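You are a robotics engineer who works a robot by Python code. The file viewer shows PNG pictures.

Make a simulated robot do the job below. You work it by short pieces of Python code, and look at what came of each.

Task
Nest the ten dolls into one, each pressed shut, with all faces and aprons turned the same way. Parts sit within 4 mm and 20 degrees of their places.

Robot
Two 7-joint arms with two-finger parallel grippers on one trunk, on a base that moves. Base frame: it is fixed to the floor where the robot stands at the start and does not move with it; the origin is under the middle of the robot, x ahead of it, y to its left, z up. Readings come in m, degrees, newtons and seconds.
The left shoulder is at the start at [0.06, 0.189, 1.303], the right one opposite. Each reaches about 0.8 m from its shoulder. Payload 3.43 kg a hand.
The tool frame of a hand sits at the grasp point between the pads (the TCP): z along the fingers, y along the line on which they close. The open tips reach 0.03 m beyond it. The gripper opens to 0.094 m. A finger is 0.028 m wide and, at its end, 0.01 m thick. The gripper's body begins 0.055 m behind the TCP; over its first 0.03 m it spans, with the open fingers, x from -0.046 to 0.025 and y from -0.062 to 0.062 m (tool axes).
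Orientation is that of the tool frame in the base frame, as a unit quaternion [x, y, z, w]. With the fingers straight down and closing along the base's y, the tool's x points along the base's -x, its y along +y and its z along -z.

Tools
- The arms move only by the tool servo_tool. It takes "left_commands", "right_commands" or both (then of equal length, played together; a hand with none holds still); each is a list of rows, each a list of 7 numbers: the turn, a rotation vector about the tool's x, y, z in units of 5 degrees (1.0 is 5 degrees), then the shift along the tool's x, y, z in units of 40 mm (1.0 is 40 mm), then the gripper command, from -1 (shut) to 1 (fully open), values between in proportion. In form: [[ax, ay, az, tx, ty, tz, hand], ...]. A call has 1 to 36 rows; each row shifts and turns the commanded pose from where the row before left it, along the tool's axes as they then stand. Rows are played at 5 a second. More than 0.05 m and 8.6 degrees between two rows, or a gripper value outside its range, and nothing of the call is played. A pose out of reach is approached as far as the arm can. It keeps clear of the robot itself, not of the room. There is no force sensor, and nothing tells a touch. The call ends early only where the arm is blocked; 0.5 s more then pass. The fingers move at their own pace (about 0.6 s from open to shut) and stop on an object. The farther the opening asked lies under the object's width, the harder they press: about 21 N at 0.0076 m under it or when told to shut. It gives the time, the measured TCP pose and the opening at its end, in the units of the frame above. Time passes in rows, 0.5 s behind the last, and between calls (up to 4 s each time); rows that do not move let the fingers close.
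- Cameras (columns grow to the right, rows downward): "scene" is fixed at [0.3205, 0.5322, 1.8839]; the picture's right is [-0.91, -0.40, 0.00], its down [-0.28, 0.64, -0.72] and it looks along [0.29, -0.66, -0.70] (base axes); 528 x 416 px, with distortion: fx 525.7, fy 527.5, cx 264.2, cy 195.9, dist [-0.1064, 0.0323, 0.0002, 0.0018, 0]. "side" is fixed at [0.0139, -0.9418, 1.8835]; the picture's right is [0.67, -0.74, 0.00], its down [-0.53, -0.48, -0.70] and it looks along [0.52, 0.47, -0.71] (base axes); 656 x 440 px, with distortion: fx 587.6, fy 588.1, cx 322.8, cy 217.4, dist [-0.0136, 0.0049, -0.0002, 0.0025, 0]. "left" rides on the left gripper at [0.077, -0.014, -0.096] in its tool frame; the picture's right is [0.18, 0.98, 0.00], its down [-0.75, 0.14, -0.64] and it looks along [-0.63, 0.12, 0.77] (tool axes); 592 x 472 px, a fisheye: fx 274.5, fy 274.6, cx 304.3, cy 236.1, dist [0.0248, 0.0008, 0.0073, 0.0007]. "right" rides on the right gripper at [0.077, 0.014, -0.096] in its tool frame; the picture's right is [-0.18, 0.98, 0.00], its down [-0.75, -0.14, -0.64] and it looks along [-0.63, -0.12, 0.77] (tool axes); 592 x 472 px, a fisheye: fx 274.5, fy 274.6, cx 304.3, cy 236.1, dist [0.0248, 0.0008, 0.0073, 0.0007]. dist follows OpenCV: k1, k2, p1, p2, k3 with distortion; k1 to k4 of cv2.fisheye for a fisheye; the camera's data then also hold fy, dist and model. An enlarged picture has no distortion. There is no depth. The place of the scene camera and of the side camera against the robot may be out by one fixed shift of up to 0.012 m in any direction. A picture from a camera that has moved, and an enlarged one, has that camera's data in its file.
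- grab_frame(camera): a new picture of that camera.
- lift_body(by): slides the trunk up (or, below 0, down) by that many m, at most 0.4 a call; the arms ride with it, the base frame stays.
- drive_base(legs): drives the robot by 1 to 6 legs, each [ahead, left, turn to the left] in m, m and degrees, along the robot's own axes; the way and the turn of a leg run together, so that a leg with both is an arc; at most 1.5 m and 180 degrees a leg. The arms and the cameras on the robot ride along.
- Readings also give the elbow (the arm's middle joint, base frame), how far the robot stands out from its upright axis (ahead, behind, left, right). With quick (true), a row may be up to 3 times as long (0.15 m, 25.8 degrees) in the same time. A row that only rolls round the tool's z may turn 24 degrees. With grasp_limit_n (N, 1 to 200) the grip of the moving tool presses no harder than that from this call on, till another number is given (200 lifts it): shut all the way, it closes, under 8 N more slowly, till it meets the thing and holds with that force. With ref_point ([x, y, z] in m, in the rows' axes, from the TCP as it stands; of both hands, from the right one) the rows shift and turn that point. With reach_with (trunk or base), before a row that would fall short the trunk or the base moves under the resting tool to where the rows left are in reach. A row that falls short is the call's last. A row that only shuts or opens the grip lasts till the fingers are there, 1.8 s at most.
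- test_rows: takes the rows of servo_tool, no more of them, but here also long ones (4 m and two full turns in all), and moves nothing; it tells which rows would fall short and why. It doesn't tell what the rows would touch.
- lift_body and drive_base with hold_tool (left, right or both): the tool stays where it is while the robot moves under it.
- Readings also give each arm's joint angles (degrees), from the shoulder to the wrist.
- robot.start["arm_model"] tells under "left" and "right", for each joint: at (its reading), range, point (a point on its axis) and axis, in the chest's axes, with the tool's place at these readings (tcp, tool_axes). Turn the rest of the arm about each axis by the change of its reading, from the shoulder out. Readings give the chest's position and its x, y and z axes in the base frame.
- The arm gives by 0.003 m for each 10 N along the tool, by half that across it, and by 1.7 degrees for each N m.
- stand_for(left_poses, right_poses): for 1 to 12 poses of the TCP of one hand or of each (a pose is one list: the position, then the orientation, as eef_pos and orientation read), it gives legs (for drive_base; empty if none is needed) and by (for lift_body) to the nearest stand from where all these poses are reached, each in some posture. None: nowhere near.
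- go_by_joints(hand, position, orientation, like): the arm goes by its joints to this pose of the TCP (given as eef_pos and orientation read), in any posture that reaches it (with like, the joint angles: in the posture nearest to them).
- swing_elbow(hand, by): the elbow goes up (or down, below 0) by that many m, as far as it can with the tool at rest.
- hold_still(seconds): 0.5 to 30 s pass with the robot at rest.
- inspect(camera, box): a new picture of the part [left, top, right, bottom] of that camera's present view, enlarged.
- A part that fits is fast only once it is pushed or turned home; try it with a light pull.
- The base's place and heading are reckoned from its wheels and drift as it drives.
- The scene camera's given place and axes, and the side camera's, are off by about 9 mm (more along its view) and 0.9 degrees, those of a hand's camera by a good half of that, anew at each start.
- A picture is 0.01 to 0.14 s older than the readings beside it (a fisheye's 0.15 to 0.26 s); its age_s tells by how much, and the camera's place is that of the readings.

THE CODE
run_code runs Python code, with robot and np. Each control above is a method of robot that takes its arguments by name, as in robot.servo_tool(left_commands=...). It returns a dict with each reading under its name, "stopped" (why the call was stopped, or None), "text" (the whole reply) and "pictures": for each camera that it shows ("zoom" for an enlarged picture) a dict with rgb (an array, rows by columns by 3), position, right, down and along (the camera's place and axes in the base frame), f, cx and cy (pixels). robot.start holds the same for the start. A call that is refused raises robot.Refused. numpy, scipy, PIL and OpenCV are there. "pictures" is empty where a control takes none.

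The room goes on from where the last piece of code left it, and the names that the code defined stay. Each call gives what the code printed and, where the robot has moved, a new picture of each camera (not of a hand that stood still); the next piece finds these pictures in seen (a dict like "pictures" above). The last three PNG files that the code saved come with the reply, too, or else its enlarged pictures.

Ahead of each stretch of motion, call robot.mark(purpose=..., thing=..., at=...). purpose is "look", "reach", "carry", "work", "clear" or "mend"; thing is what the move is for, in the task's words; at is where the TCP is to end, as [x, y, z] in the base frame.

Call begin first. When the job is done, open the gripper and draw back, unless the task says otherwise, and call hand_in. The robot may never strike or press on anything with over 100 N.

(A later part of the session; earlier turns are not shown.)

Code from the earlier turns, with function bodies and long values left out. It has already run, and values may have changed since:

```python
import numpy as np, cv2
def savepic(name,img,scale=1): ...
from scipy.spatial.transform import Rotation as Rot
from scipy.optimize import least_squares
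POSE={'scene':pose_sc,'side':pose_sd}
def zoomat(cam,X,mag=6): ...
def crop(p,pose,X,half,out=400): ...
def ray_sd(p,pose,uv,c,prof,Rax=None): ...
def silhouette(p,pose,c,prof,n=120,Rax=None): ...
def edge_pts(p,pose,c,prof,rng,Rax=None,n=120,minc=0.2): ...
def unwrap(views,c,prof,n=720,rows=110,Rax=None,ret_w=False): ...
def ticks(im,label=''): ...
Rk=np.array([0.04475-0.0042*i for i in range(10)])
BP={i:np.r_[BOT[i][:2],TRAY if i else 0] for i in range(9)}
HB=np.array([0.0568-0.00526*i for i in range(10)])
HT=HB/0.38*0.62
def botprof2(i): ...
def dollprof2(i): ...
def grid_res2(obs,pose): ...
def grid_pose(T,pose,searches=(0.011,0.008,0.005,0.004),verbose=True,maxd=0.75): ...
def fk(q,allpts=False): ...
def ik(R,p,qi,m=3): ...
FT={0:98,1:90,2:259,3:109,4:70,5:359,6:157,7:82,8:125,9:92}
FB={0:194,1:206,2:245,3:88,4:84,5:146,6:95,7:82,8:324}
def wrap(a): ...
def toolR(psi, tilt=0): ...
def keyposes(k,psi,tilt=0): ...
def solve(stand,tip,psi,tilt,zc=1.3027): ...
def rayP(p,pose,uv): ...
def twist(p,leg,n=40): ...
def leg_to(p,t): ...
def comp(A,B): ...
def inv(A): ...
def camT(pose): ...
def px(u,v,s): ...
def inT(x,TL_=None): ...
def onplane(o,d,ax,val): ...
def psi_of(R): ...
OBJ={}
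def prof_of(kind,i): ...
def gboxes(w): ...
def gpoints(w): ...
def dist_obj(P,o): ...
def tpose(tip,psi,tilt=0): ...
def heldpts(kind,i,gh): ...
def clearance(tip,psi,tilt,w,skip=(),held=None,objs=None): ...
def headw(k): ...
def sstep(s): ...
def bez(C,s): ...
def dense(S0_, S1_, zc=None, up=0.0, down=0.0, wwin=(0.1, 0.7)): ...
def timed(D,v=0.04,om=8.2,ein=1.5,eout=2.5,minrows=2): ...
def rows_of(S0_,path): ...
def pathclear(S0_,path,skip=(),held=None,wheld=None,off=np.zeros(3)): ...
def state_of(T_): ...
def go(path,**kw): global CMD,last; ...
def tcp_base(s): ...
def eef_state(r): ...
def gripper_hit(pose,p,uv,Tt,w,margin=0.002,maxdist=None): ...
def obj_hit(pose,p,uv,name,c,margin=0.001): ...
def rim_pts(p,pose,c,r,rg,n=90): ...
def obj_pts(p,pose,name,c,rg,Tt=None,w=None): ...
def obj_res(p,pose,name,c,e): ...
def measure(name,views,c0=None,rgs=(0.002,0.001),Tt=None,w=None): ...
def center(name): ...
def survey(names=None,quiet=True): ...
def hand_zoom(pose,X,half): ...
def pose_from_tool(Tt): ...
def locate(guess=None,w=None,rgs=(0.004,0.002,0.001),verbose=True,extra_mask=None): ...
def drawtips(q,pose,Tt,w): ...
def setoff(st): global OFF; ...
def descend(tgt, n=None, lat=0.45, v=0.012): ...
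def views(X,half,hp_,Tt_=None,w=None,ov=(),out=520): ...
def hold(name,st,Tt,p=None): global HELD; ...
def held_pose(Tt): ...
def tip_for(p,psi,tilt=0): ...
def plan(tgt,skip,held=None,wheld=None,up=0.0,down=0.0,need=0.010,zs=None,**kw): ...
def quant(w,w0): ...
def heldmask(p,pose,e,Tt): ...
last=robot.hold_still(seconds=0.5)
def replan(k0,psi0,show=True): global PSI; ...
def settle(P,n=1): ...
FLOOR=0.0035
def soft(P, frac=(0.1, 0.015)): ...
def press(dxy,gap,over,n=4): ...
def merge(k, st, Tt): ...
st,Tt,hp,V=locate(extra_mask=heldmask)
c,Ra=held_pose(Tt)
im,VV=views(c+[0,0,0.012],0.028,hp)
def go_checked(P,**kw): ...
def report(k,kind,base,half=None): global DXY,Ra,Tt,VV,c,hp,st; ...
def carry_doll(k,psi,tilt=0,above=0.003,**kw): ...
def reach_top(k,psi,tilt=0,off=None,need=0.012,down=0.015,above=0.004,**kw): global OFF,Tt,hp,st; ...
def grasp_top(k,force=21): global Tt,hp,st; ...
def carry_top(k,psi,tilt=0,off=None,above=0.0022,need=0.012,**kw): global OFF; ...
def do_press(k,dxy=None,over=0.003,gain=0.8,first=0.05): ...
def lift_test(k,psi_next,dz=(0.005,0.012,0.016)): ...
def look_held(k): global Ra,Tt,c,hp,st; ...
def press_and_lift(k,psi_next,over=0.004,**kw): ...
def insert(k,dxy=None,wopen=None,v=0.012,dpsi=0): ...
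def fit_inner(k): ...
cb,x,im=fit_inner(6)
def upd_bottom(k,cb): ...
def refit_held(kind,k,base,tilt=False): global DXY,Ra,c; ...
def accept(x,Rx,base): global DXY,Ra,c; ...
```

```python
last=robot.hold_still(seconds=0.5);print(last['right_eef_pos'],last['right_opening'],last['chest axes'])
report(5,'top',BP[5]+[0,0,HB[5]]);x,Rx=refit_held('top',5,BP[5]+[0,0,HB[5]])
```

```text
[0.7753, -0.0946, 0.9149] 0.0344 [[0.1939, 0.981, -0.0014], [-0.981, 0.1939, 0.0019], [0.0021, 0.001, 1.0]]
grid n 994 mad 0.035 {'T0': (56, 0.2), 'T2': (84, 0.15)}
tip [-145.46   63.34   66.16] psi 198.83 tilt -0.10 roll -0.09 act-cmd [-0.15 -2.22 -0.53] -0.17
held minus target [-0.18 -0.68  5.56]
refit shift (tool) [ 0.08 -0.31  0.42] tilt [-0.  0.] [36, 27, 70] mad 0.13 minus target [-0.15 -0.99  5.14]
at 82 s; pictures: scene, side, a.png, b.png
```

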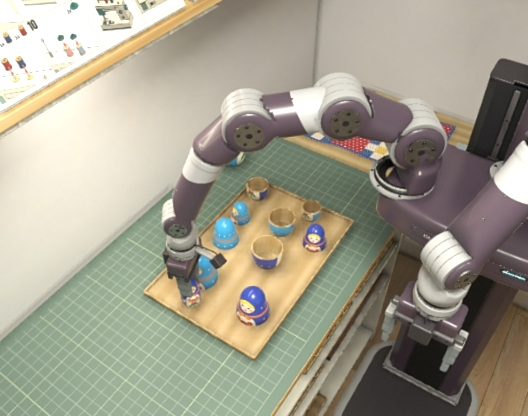

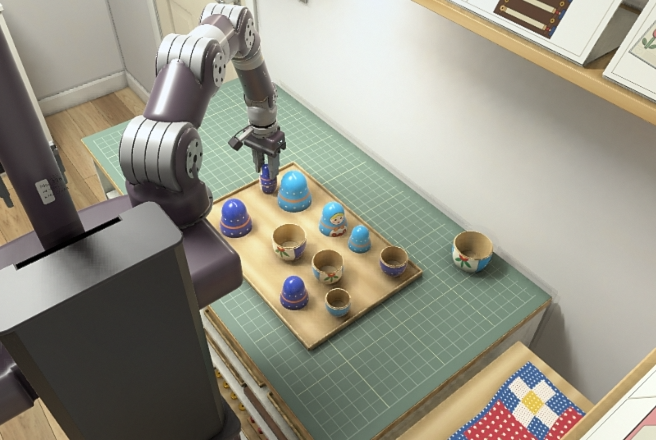

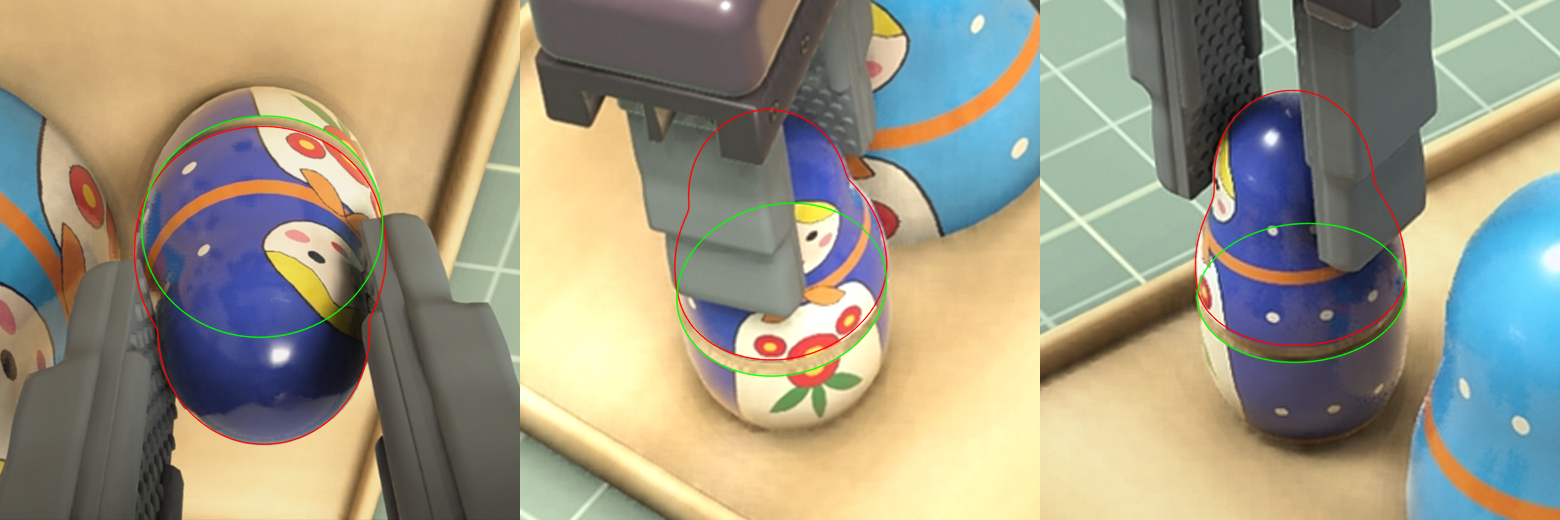

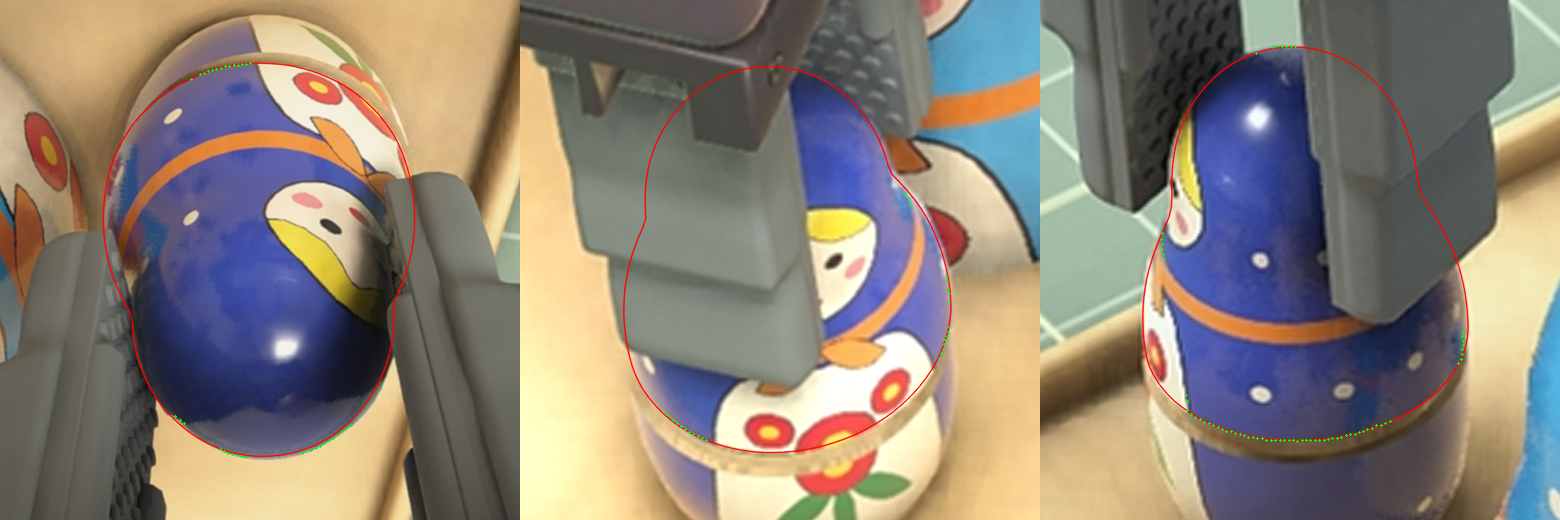

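```python
accept((x+c)/2,Ra,BP[5]+[0,0,HB[5]])
_settle=settle
def settle(P,n=1):return _settle(P,5 if n==3 else n)
press_and_lift(5,135,gain=0.9)
```

```text
t 83.8 stopped None ["right joints allow a turn about the tool's z of: [150.0, -190.0]"] eef [0.7765, -0.0922, 0.9099] q [-0.06, 0.998, -0.002, -0.003] open 0.0344 J [51.6, 66.1, 19.6, 69.0, -0.3, 25.6, 20.5] chest 1.3046
grid n 954 mad 0.034 {'T0': (58, 0.25), 'T2': (78, 0.17)}
tip [-145.16   64.66   60.95] psi 198.83 tilt -0.07 roll -0.13 act-cmd [ 0.   -1.66  3.61] -0.17
held minus target [0.15 0.47 0.14]
t 84.7 stopped None ["right joints allow a turn about the tool's z of: [150.0, -190.0]"] eef [0.7746, -0.0939, 0.9233] q [-0.06, 0.998, -0.002, -0.003] open 0.0344 J [51.6, 63.4, 20.1, 71.2, -0.2, 25.5, 20.4] chest 1.3044
grid n 1085 mad 0.040 {'T0': (56, 0.13), 'T2': (78, 0.16)}
tip [-145.47   64.13   70.78] psi 198.83 tilt -0.01 roll -0.04 act-cmd [-0.31 -2.18 -2.56] -0.17
underside at 9.973860878820483
T0 d=-0.0,-0.1 e=0.12 n=[17, 94]; T1 d=-0.2,-0.3 e=0.13 n=[32, 60]; T3 d=-0.1,-0.0 e=0.18 n=[49, 48]; B3 d=-0.1,-0.1 e=0.10 n=[89, 90]; T4 d=-0.2,-0.2 e=0.15 n=[65, 94]; B4 d=-0.1,-0.1 e=0.09 n=[89, 90]
at 85 s; pictures: scene, right, side, p.png, a.png
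```

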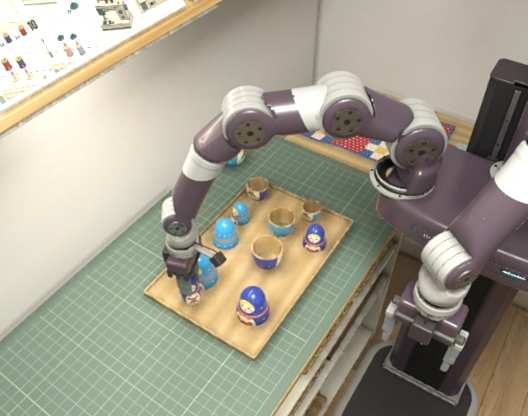

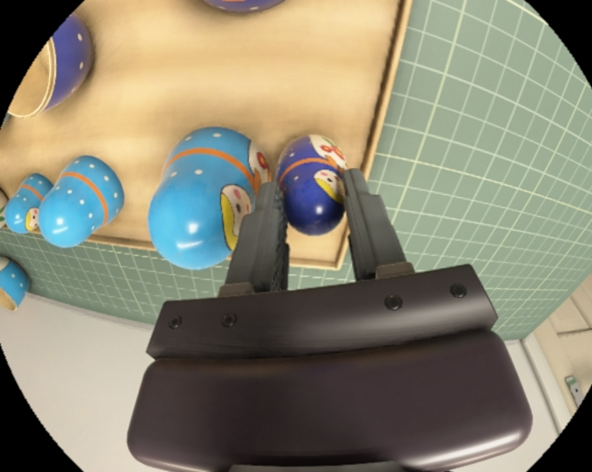

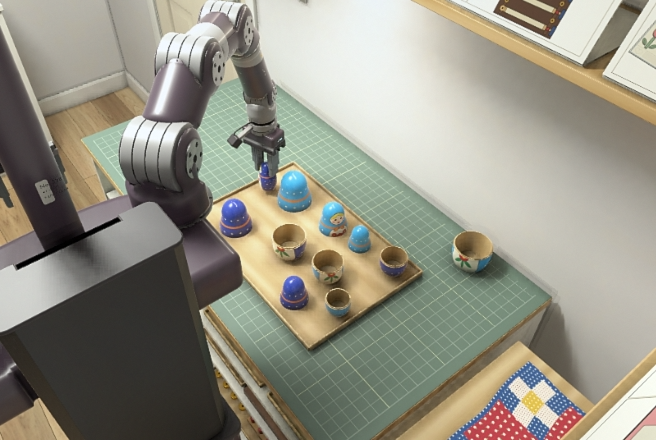

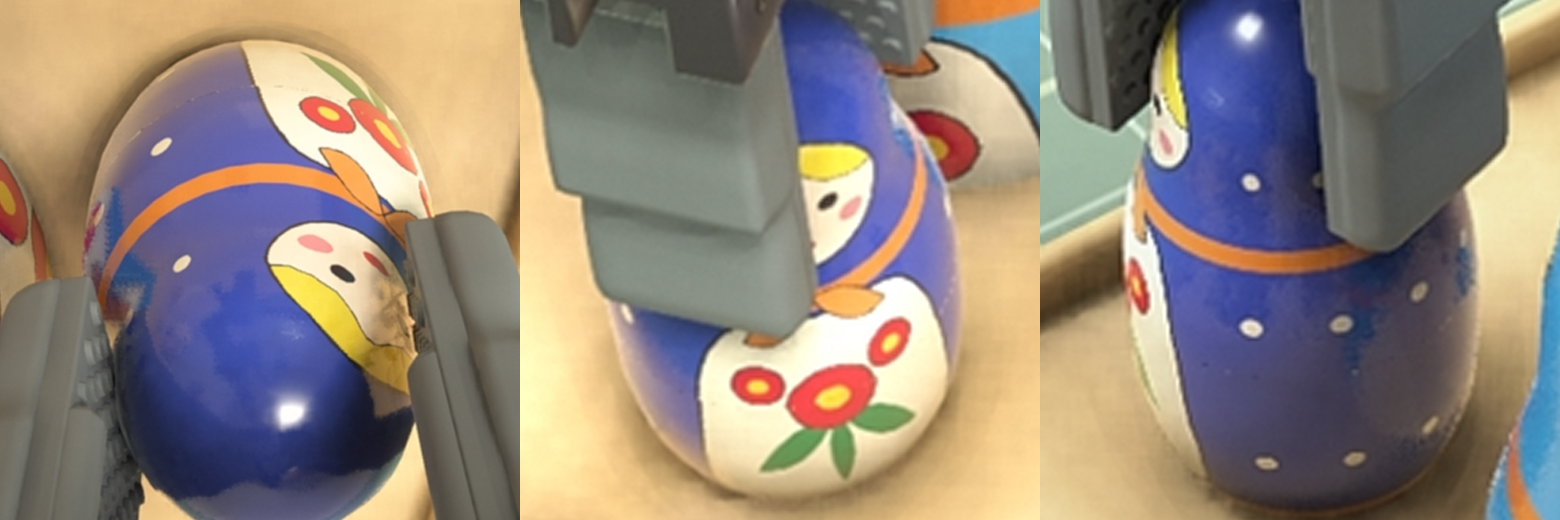

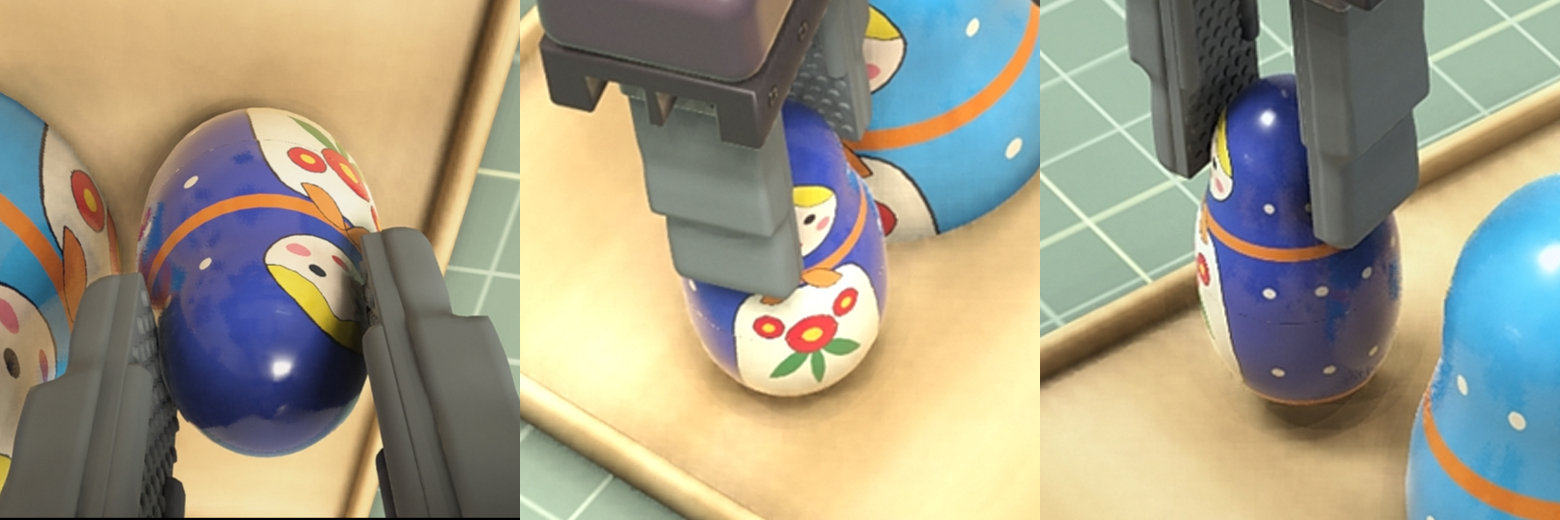

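```python
OFF=np.array([-0.0012,-0.0025,0.0,0,0,0])
carry_doll(5,136,above=0.005,up=0.01)
```

```text
zc 0.177 rows 16 maxz 0.172 {'T0': (15.9, 3.5)} ends (np.float64(0.016667969508083122), 'T0') (np.float64(0.040919049805920676), 'B2')
t 89.6 stopped None ["right joints allow a turn about the tool's z of: [310.0, -350.0]"] eef [0.6005, -0.4756, 0.9514] q [0.468, 0.884, -0.001, 0.0] open 0.0344 J [116.4, 44.0, 31.4, 109.1, 2.0, -4.5, 16.2] chest 1.3107
grid n 762 mad 0.037 {'B2': (90, 0.06), 'B3': (53, 0.24), 'T4': (82, 0.11), 'B4': (43, 0.13)}
tip [-239.88 -346.49  104.59] psi 136.16 tilt 0.15 roll -0.13 act-cmd [-0.51 -2.66 -0.29] 0.16
held minus target [ 0.7  -0.35 40.29]
at 90 s; pictures: scene, right, side, a.png
```

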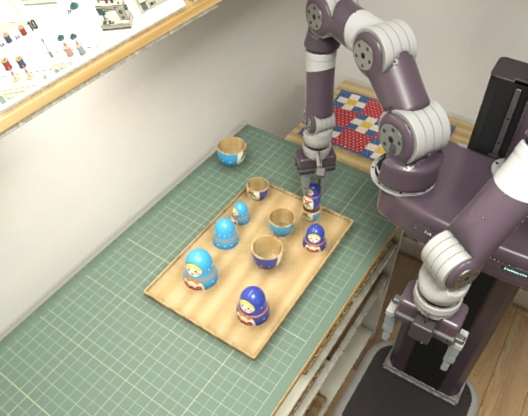

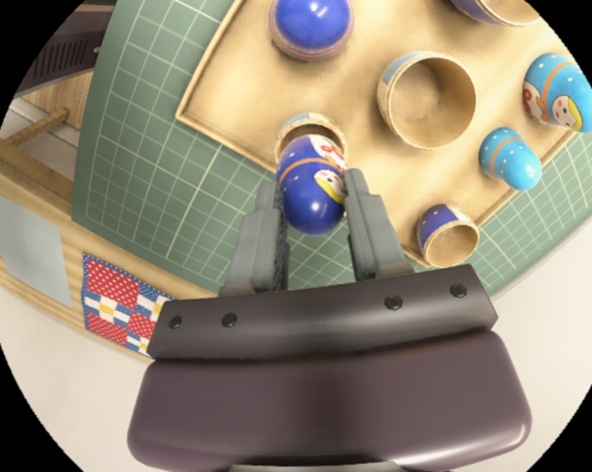

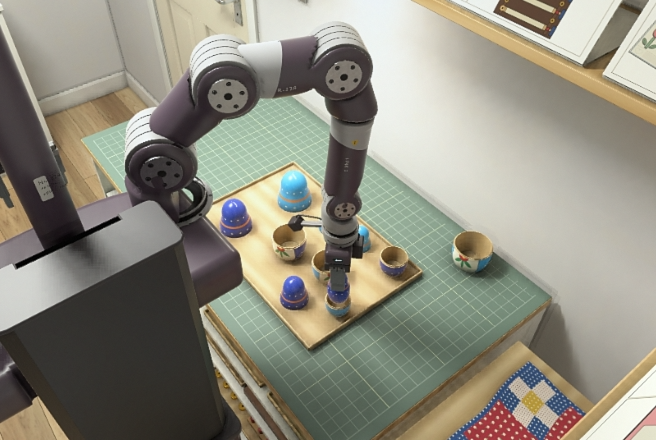

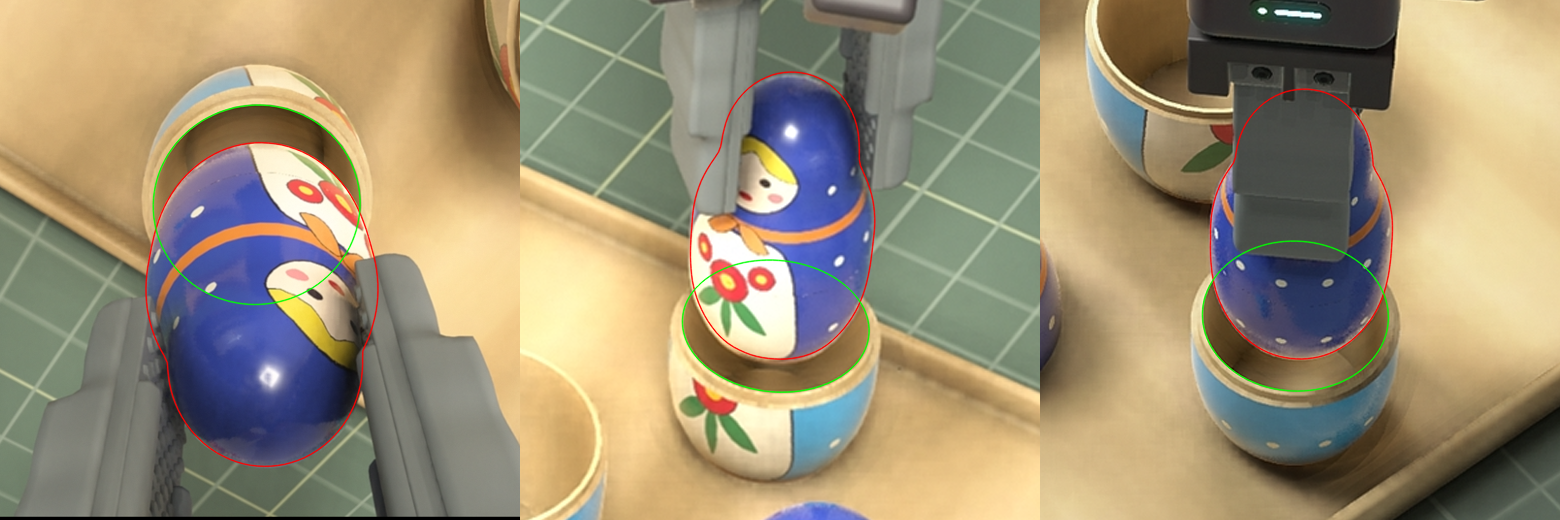

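```python
FLOOR=0.0037;DXY[2]-=0.0002
insert(5,dxy=DXY[:2]*0.7)
reach_top(4,90,off=[-0.001,-0.0028,0.0])
cb,x,im=fit_inner(5);savepic('b',im,1.6)
```

```text
t 91.1 stopped None ["right joints allow a turn about the tool's z of: [310.0, -190.0]"] eef [0.5999, -0.475, 0.9138] q [0.468, 0.884, -0.001, 0.0] open 0.0344 J [116.5, 49.5, 32.8, 104.7, 1.0, -7.0, 17.0] chest 1.3035
eef-expected [1.6 1.3 1.3]
t 91.7 stopped None ["right joints allow a turn about the tool's z of: [310.0, -190.0]"] eef [0.5995, -0.4746, 0.914] q [0.468, 0.884, -0.001, 0.0] open 0.0486 J [116.5, 49.5, 32.8, 104.8, 1.3, -7.0, 16.8] chest 1.3035
zc 0.102 rows 9 maxz 0.101 {} ends (np.float64(0.026894044290871687), 'B2') (np.float64(0.04752239422632393), 'B2')
t 94.6 stopped None ["right joints allow a turn about the tool's z of: [80.0, -260.0]"] eef [0.7793, -0.3943, 0.9167] q [0.777, 0.63, 0.001, -0.001] open 0.0544 J [92.0, 62.7, 16.2, 84.0, 0.3, 17.0, 88.5] chest 1.3027
grid n 531 mad 0.036 {'B1': (90, 0.14), 'T2': (37, 0.13), 'B2': (70, 0.05), 'T3': (48, 0.17), 'B3': (20, 0.15), 'T4': (33, 0.17)}
tip [ -79.55 -230.26   67.27] psi 89.93 tilt 0.09 roll -0.01 act-cmd [-0.48 -2.11 -0.17] -0.07
T4 d=-0.2,-0.3 e=0.14 n=[47, 83]; B4 d=-0.1,-0.1 e=0.11 n=[57, 52]; B3 d=-0.0,-0.1 e=0.06 n=[41, 88]
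bottom moved [-0.15  0.01  0.  ] [56, 57] inner off [-0.44  0.41  4.11] [62, 39]
at 95 s; pictures: scene, right, side, a.png, b.png
```

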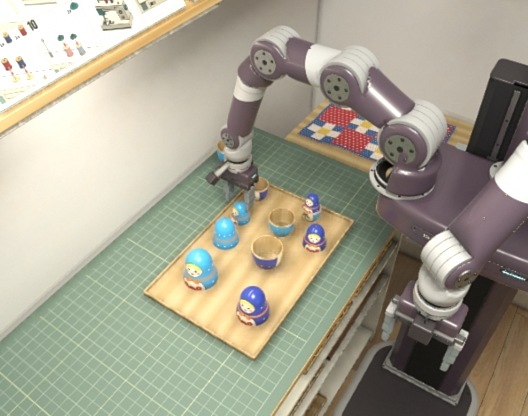

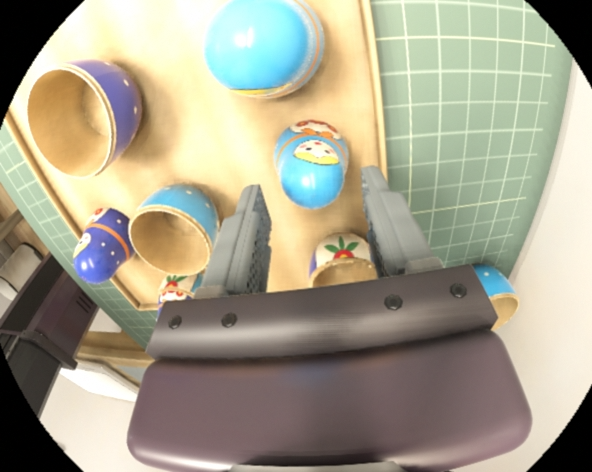

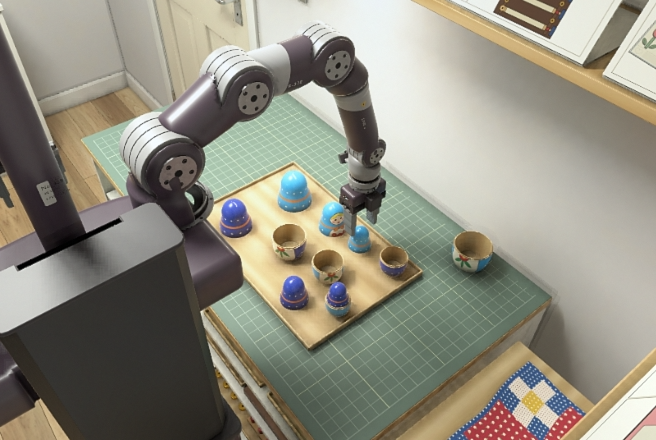

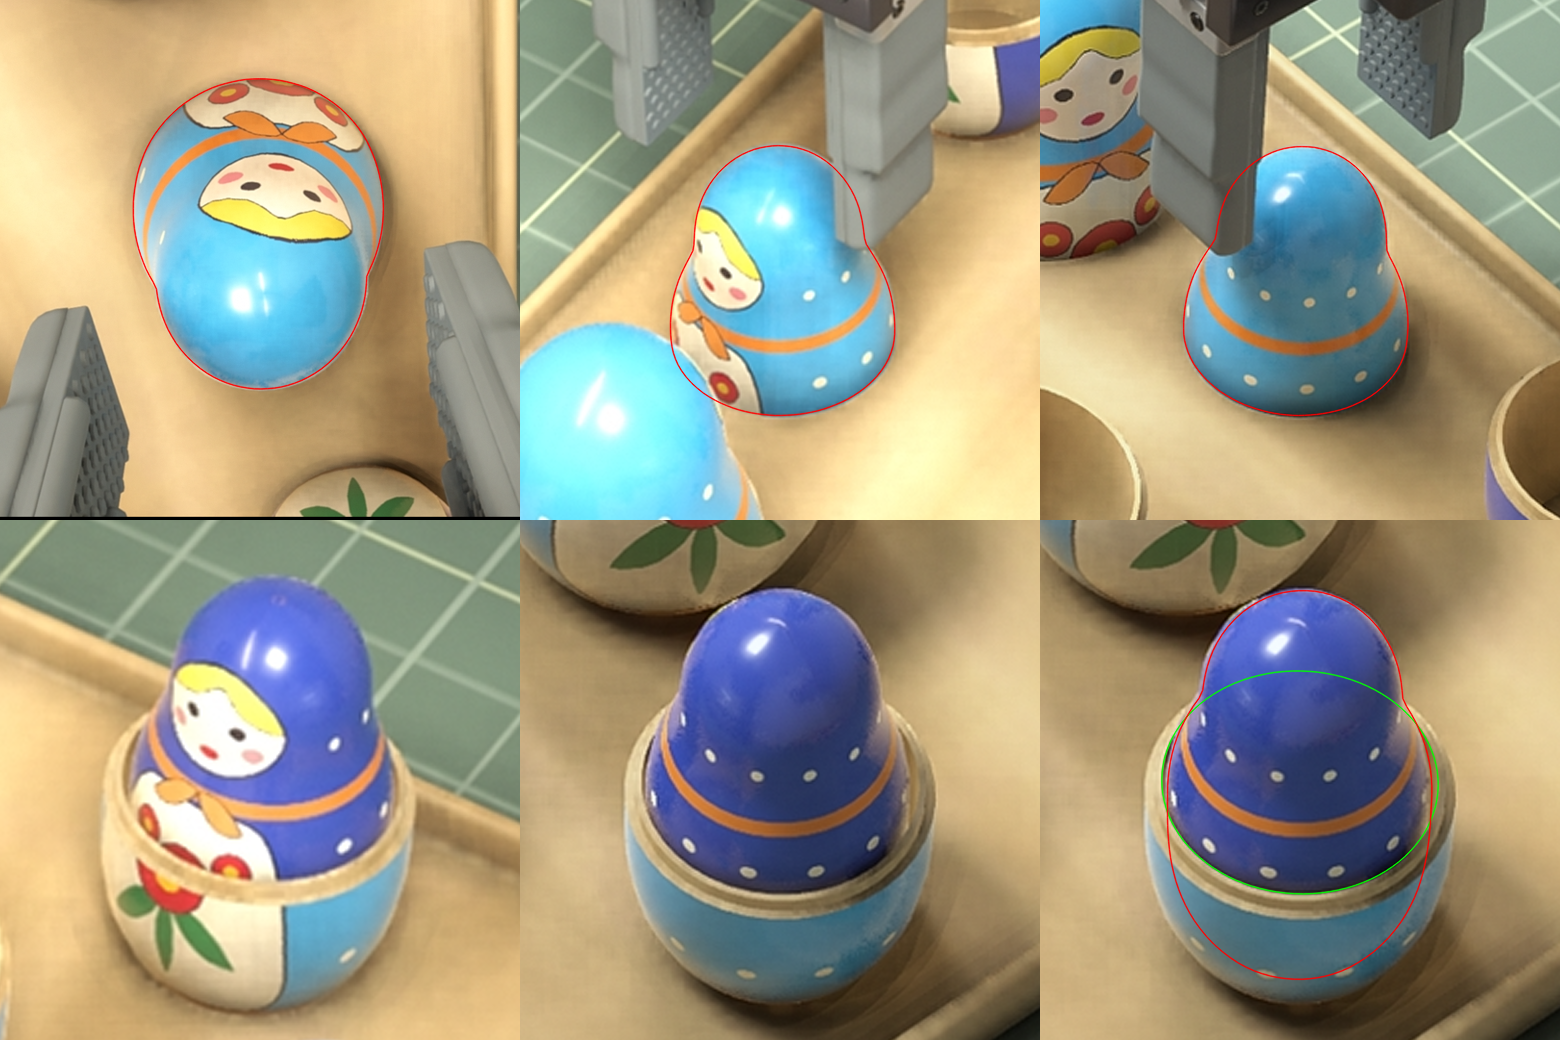

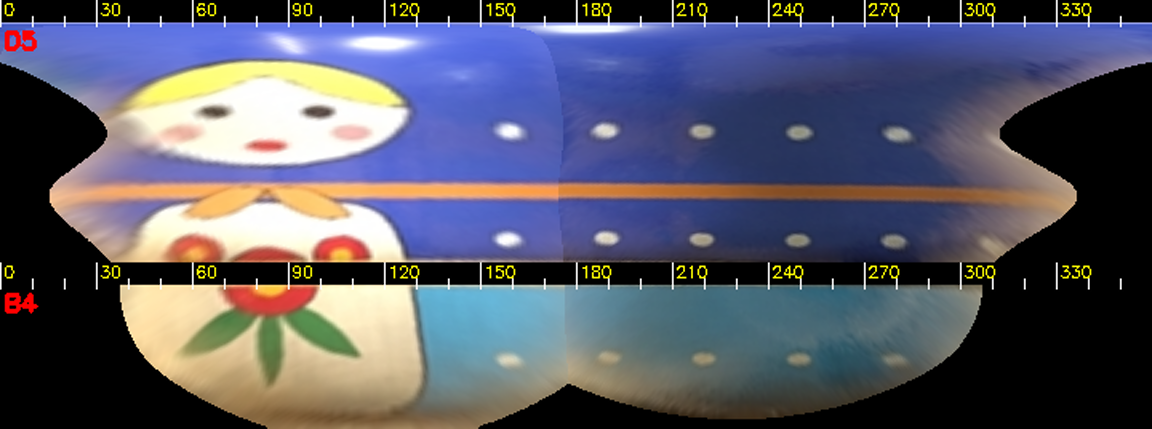

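```python
FLOOR=0.004
grasp_top(4,21)
carry_top(4,104,off=[-0.0008,-0.0024,0.0],up=0.02,above=0.003)
x,Rx=refit_held('top',4,BP[4]+[0,0,HB[4]])
```

```text
t 96.7 stopped None ["right joints allow a turn about the tool's z of: [80.0, -260.0]"] eef [0.7797, -0.3968, 0.8843] q [0.777, 0.629, -0.001, -0.001] open 0.0413 J [92.2, 68.5, 16.3, 79.3, 0.1, 16.0, 88.5] chest 1.3027
opening 0.0413 head 0.0428
grid n 459 mad 0.032 {'B1': (76, 0.15), 'T2': (33, 0.31), 'B2': (62, 0.05), 'T3': (47, 0.17)}
tip [ -79.82 -232.15   33.67] psi 89.92 tilt 0.14 roll -0.18 act-cmd [-0.23 -3.31 -0.78] -0.08
held rel (tool) mm [ 1.27 -0.16 28.57]
zc 0.131 rows 11 maxz 0.129 {'T2': (23.8, 0.0)} ends (np.float64(0.02378271142060601), 'T2') (np.float64(0.03474345810450578), 'B2')
[[-239.0, -346.0, 123.0, 104.0], [-239.0, -346.0, 97.0, 104.0], [-239.0, -346.0, 81.0, 104.0], [-239.0, -346.0, 76.0, 104.0], [-239.0, -346.0, 76.0, 104.0], [-239.0, -346.0, 76.0, 104.0], [-239.0, -346.0, 76.0, 104.0]]
t 100.0 stopped None ["right joints allow a turn about the tool's z of: [280.0, -220.0]"] eef [0.5994, -0.4784, 0.9245] q [0.693, 0.721, -0.002, -0.002] open 0.0412 J [117.1, 45.4, 35.7, 103.5, 0.8, -4.6, 48.7] chest 1.3025
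grid n 597 mad 0.029 {'B2': (78, 0.05), 'T3': (35, 0.34), 'B3': (89, 0.1)}
tip [-239.41 -349.74   76.05] psi 104.09 tilt 0.15 roll -0.11 act-cmd [-0.37 -4.05  0.42] 0.09
held minus target [ 0.39 -1.74  6.62]
refit shift (tool) [-0.82 -0.26  0.07] tilt [0. 0.] [80, 101, 90] mad 0.12 minus target [ 0.33 -2.6   6.55]
at 100 s; pictures: scene, right, side, a.png, b.png
```

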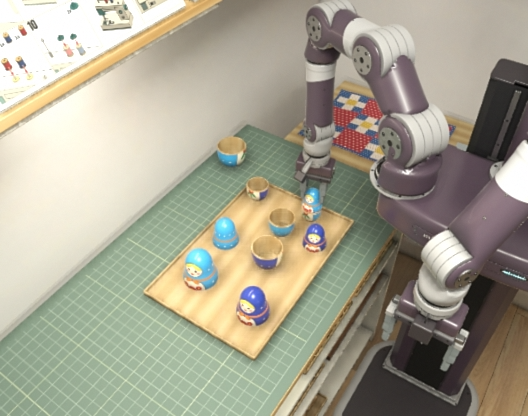

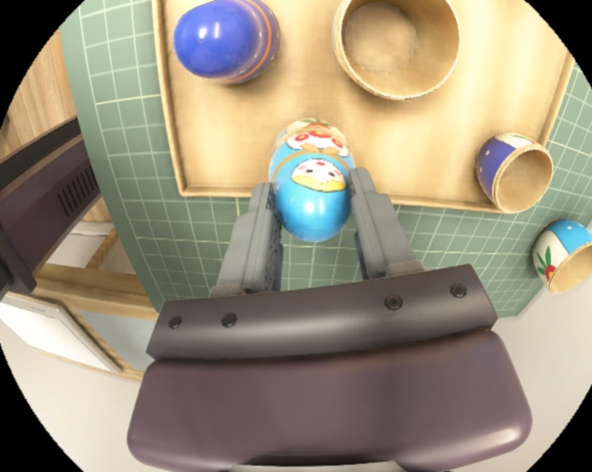

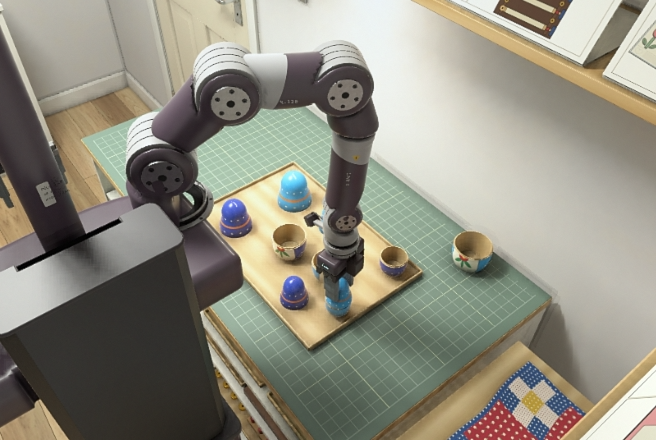

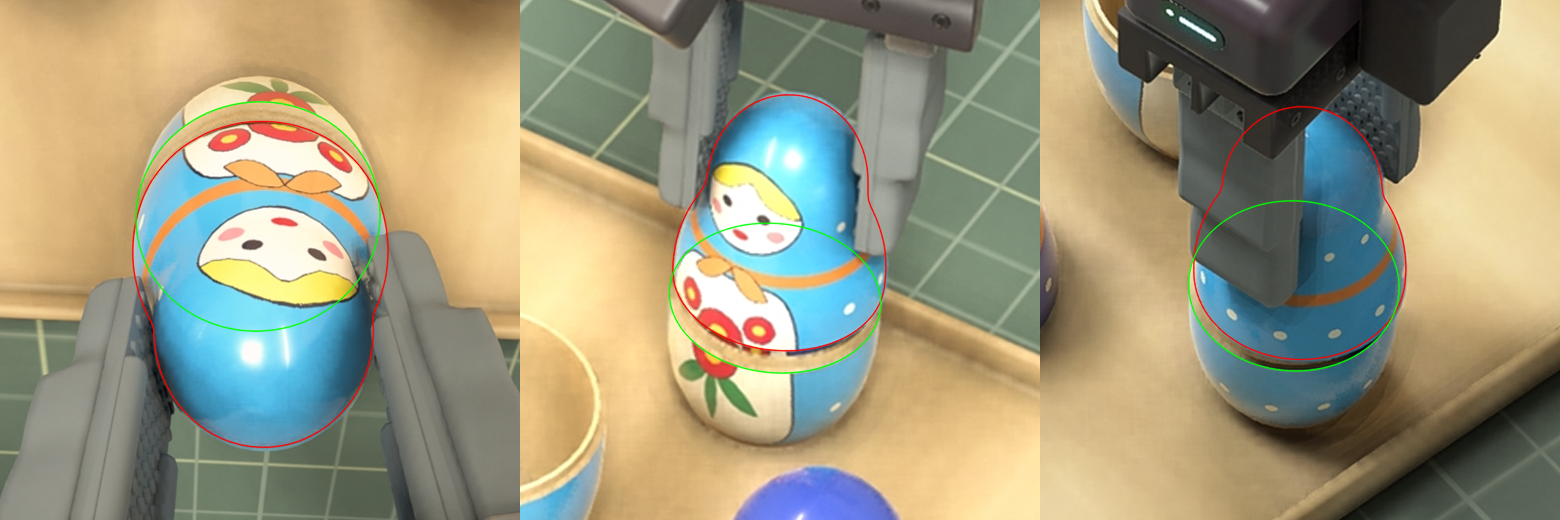

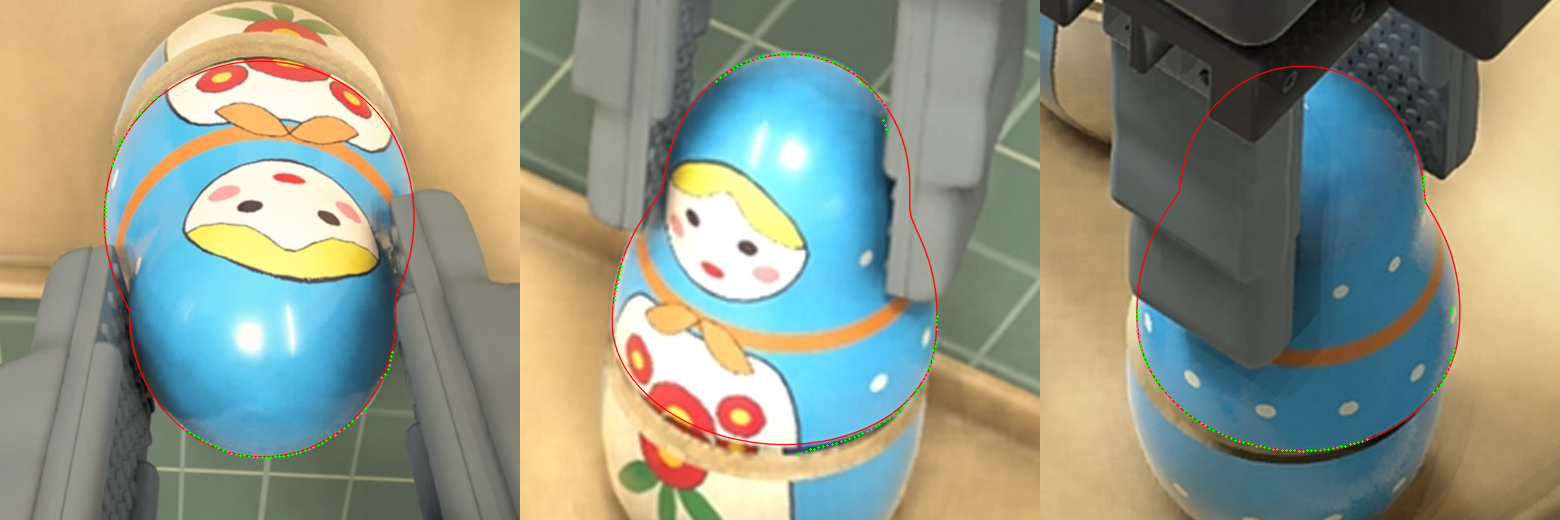

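```python
accept(x*0.8+c*0.2,Ra,BP[4]+[0,0,HB[4]])
press_and_lift(4,108,gain=0.85,first=0.02)
```

```text
t 101.5 stopped None ["right joints allow a turn about the tool's z of: [280.0, -220.0]"] eef [0.599, -0.4754, 0.919] q [0.693, 0.721, -0.002, -0.002] open 0.0412 J [116.5, 46.6, 36.1, 102.6, 1.3, -5.3, 48.8] chest 1.3002
grid n 554 mad 0.030 {'B2': (73, 0.05), 'T3': (33, 0.33), 'B3': (90, 0.15)}
tip [-239.99 -346.83   69.6 ] psi 104.14 tilt 0.25 roll -0.04 act-cmd [-0.66 -3.2   4.54] 0.14
held minus target [-0.18  0.45  0.12]
t 102.7 stopped None ["right joints allow a turn about the tool's z of: [280.0, -220.0]"] eef [0.5998, -0.4754, 0.9311] q [0.693, 0.721, -0.002, -0.002] open 0.0412 J [116.5, 44.1, 35.9, 104.6, 0.9, -4.6, 49.2] chest 1.3027
grid n 607 mad 0.029 {'B2': (73, 0.06), 'T3': (34, 0.32), 'B3': (88, 0.14)}
tip [-239.51 -346.25   81.49] psi 104.10 tilt 0.16 roll -0.11 act-cmd [-0.18 -2.62  0.43] 0.1
underside at 12.00724272861268
T0 d=0.0,0.1 e=0.17 n=[59, 68]; T1 d=-0.2,-0.3 e=0.15 n=[26, 50]; T2 d=-0.3,-0.2 e=0.17 n=[84, 0]; B2 d=-0.3,-0.1 e=0.06 n=[89, 0]; T3 d=-0.1,-0.0 e=0.17 n=[49, 49]; B3 d=-0.1,-0.1 e=0.09 n=[87, 90]
at 103 s; pictures: scene, right, side, p.png, a.png
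```

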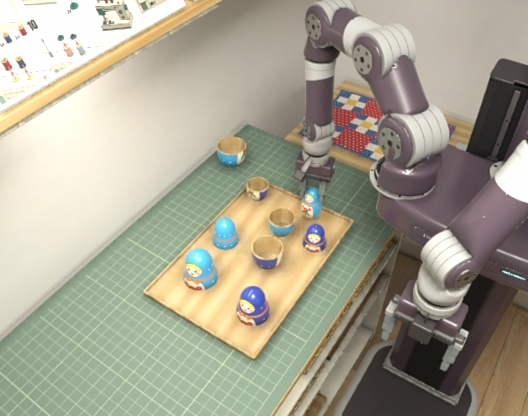

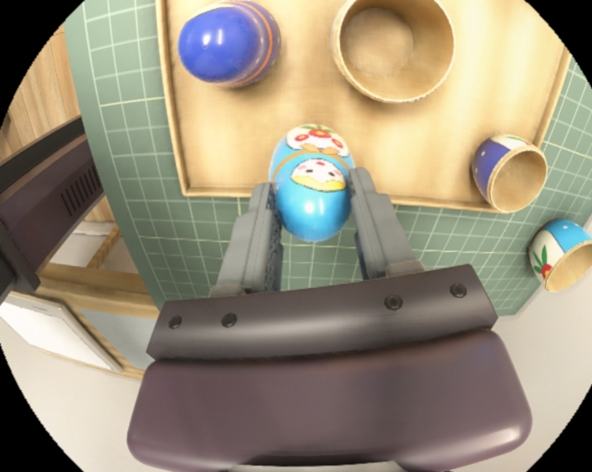

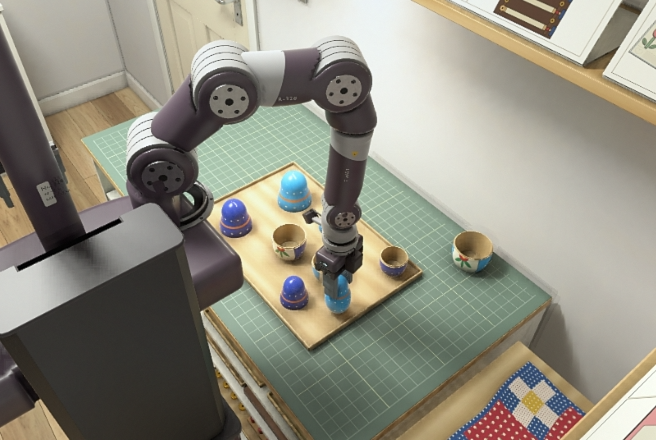

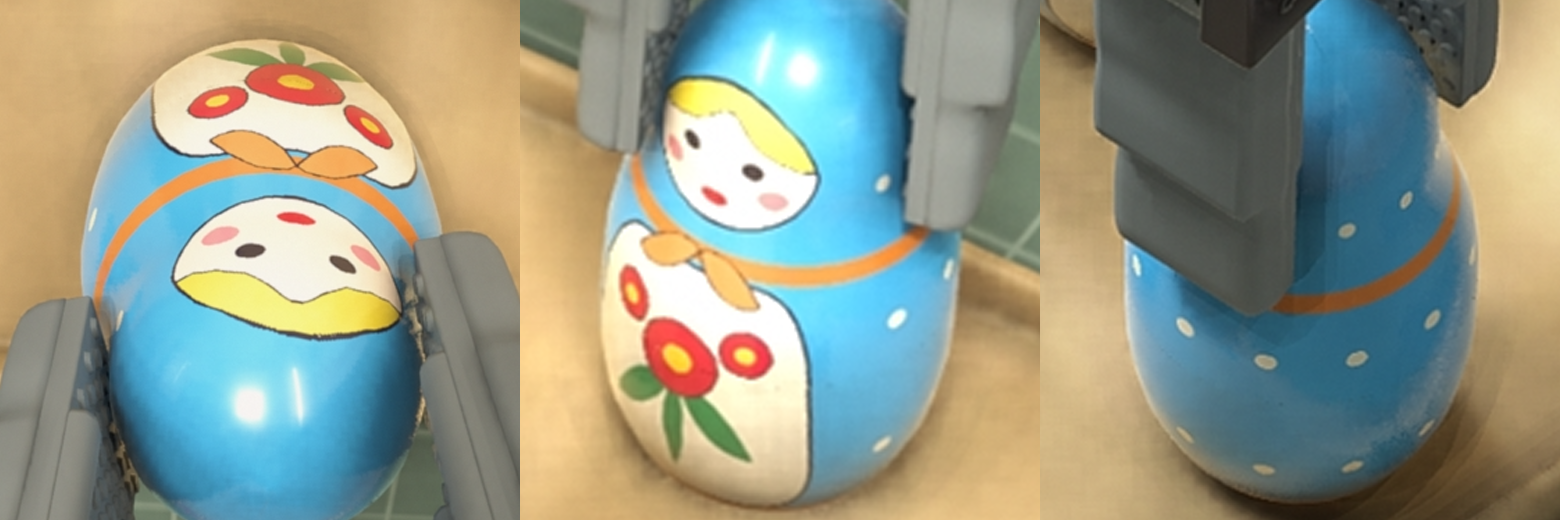

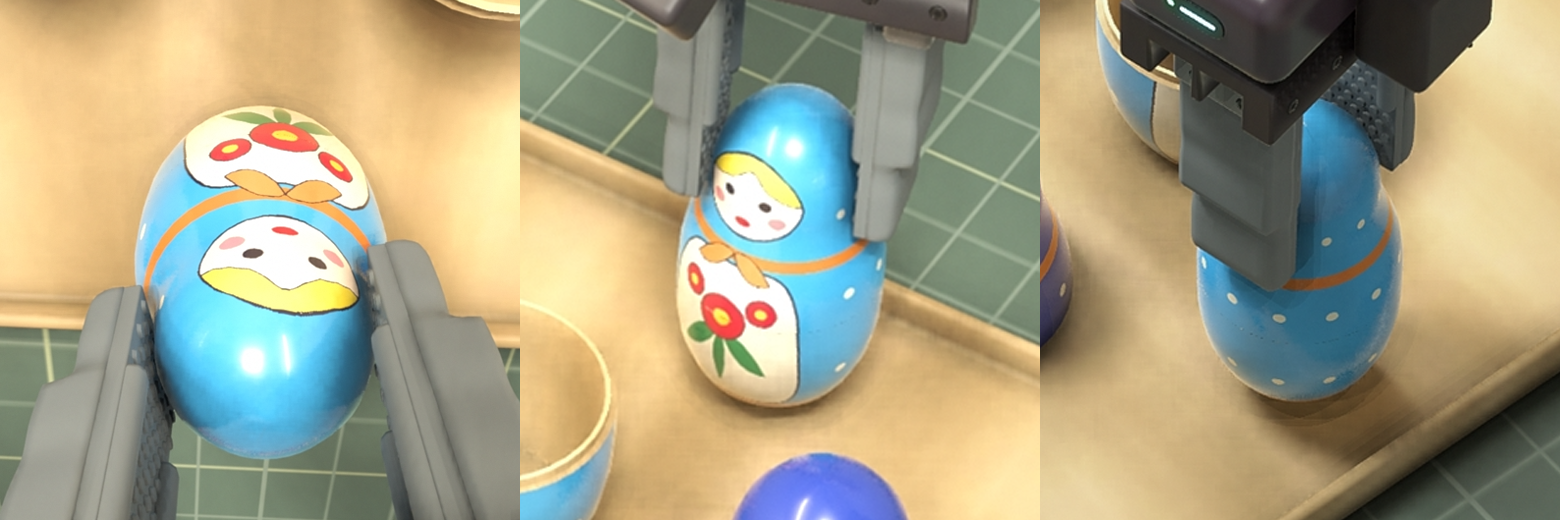

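```python
OFF=np.array([-0.0008,-0.0028,0.0,0,0,0])
carry_doll(4,108,above=0.005,up=0.005)
x,Rx=refit_held('doll',4,BP[3]+[0,0,FLOOR],tilt=True)
```

```text
zc 0.141 rows 8 maxz 0.139 {} ends (np.float64(0.033319528437716364), 'B2') (0.05, 'B0')
t 105.4 stopped None ["right joints allow a turn about the tool's z of: [110.0, -230.0]"] eef [0.7698, -0.5001, 0.9689] q [0.669, 0.743, -0.002, -0.002] open 0.0412 J [105.6, 55.3, 18.6, 80.1, -0.2, 26.1, 57.5] chest 1.3027
grid n 1081 mad 0.046 {'B2': (90, 0.05), 'B3': (42, 0.09)}
tip [ -68.1  -335.71  119.84] psi 107.89 tilt 0.18 roll -0.15 act-cmd [-0.99 -3.33  1.12] -0.11
held minus target [-0.28 -0.77 46.36]
refit shift (tool) [0.03 0.1  0.12] tilt [ 0.2 -0.1] [76, 92, 115] mad 0.15 minus target [-0.19 -0.72 46.23]
at 105 s; pictures: scene, right, side, a.png, b.png
```

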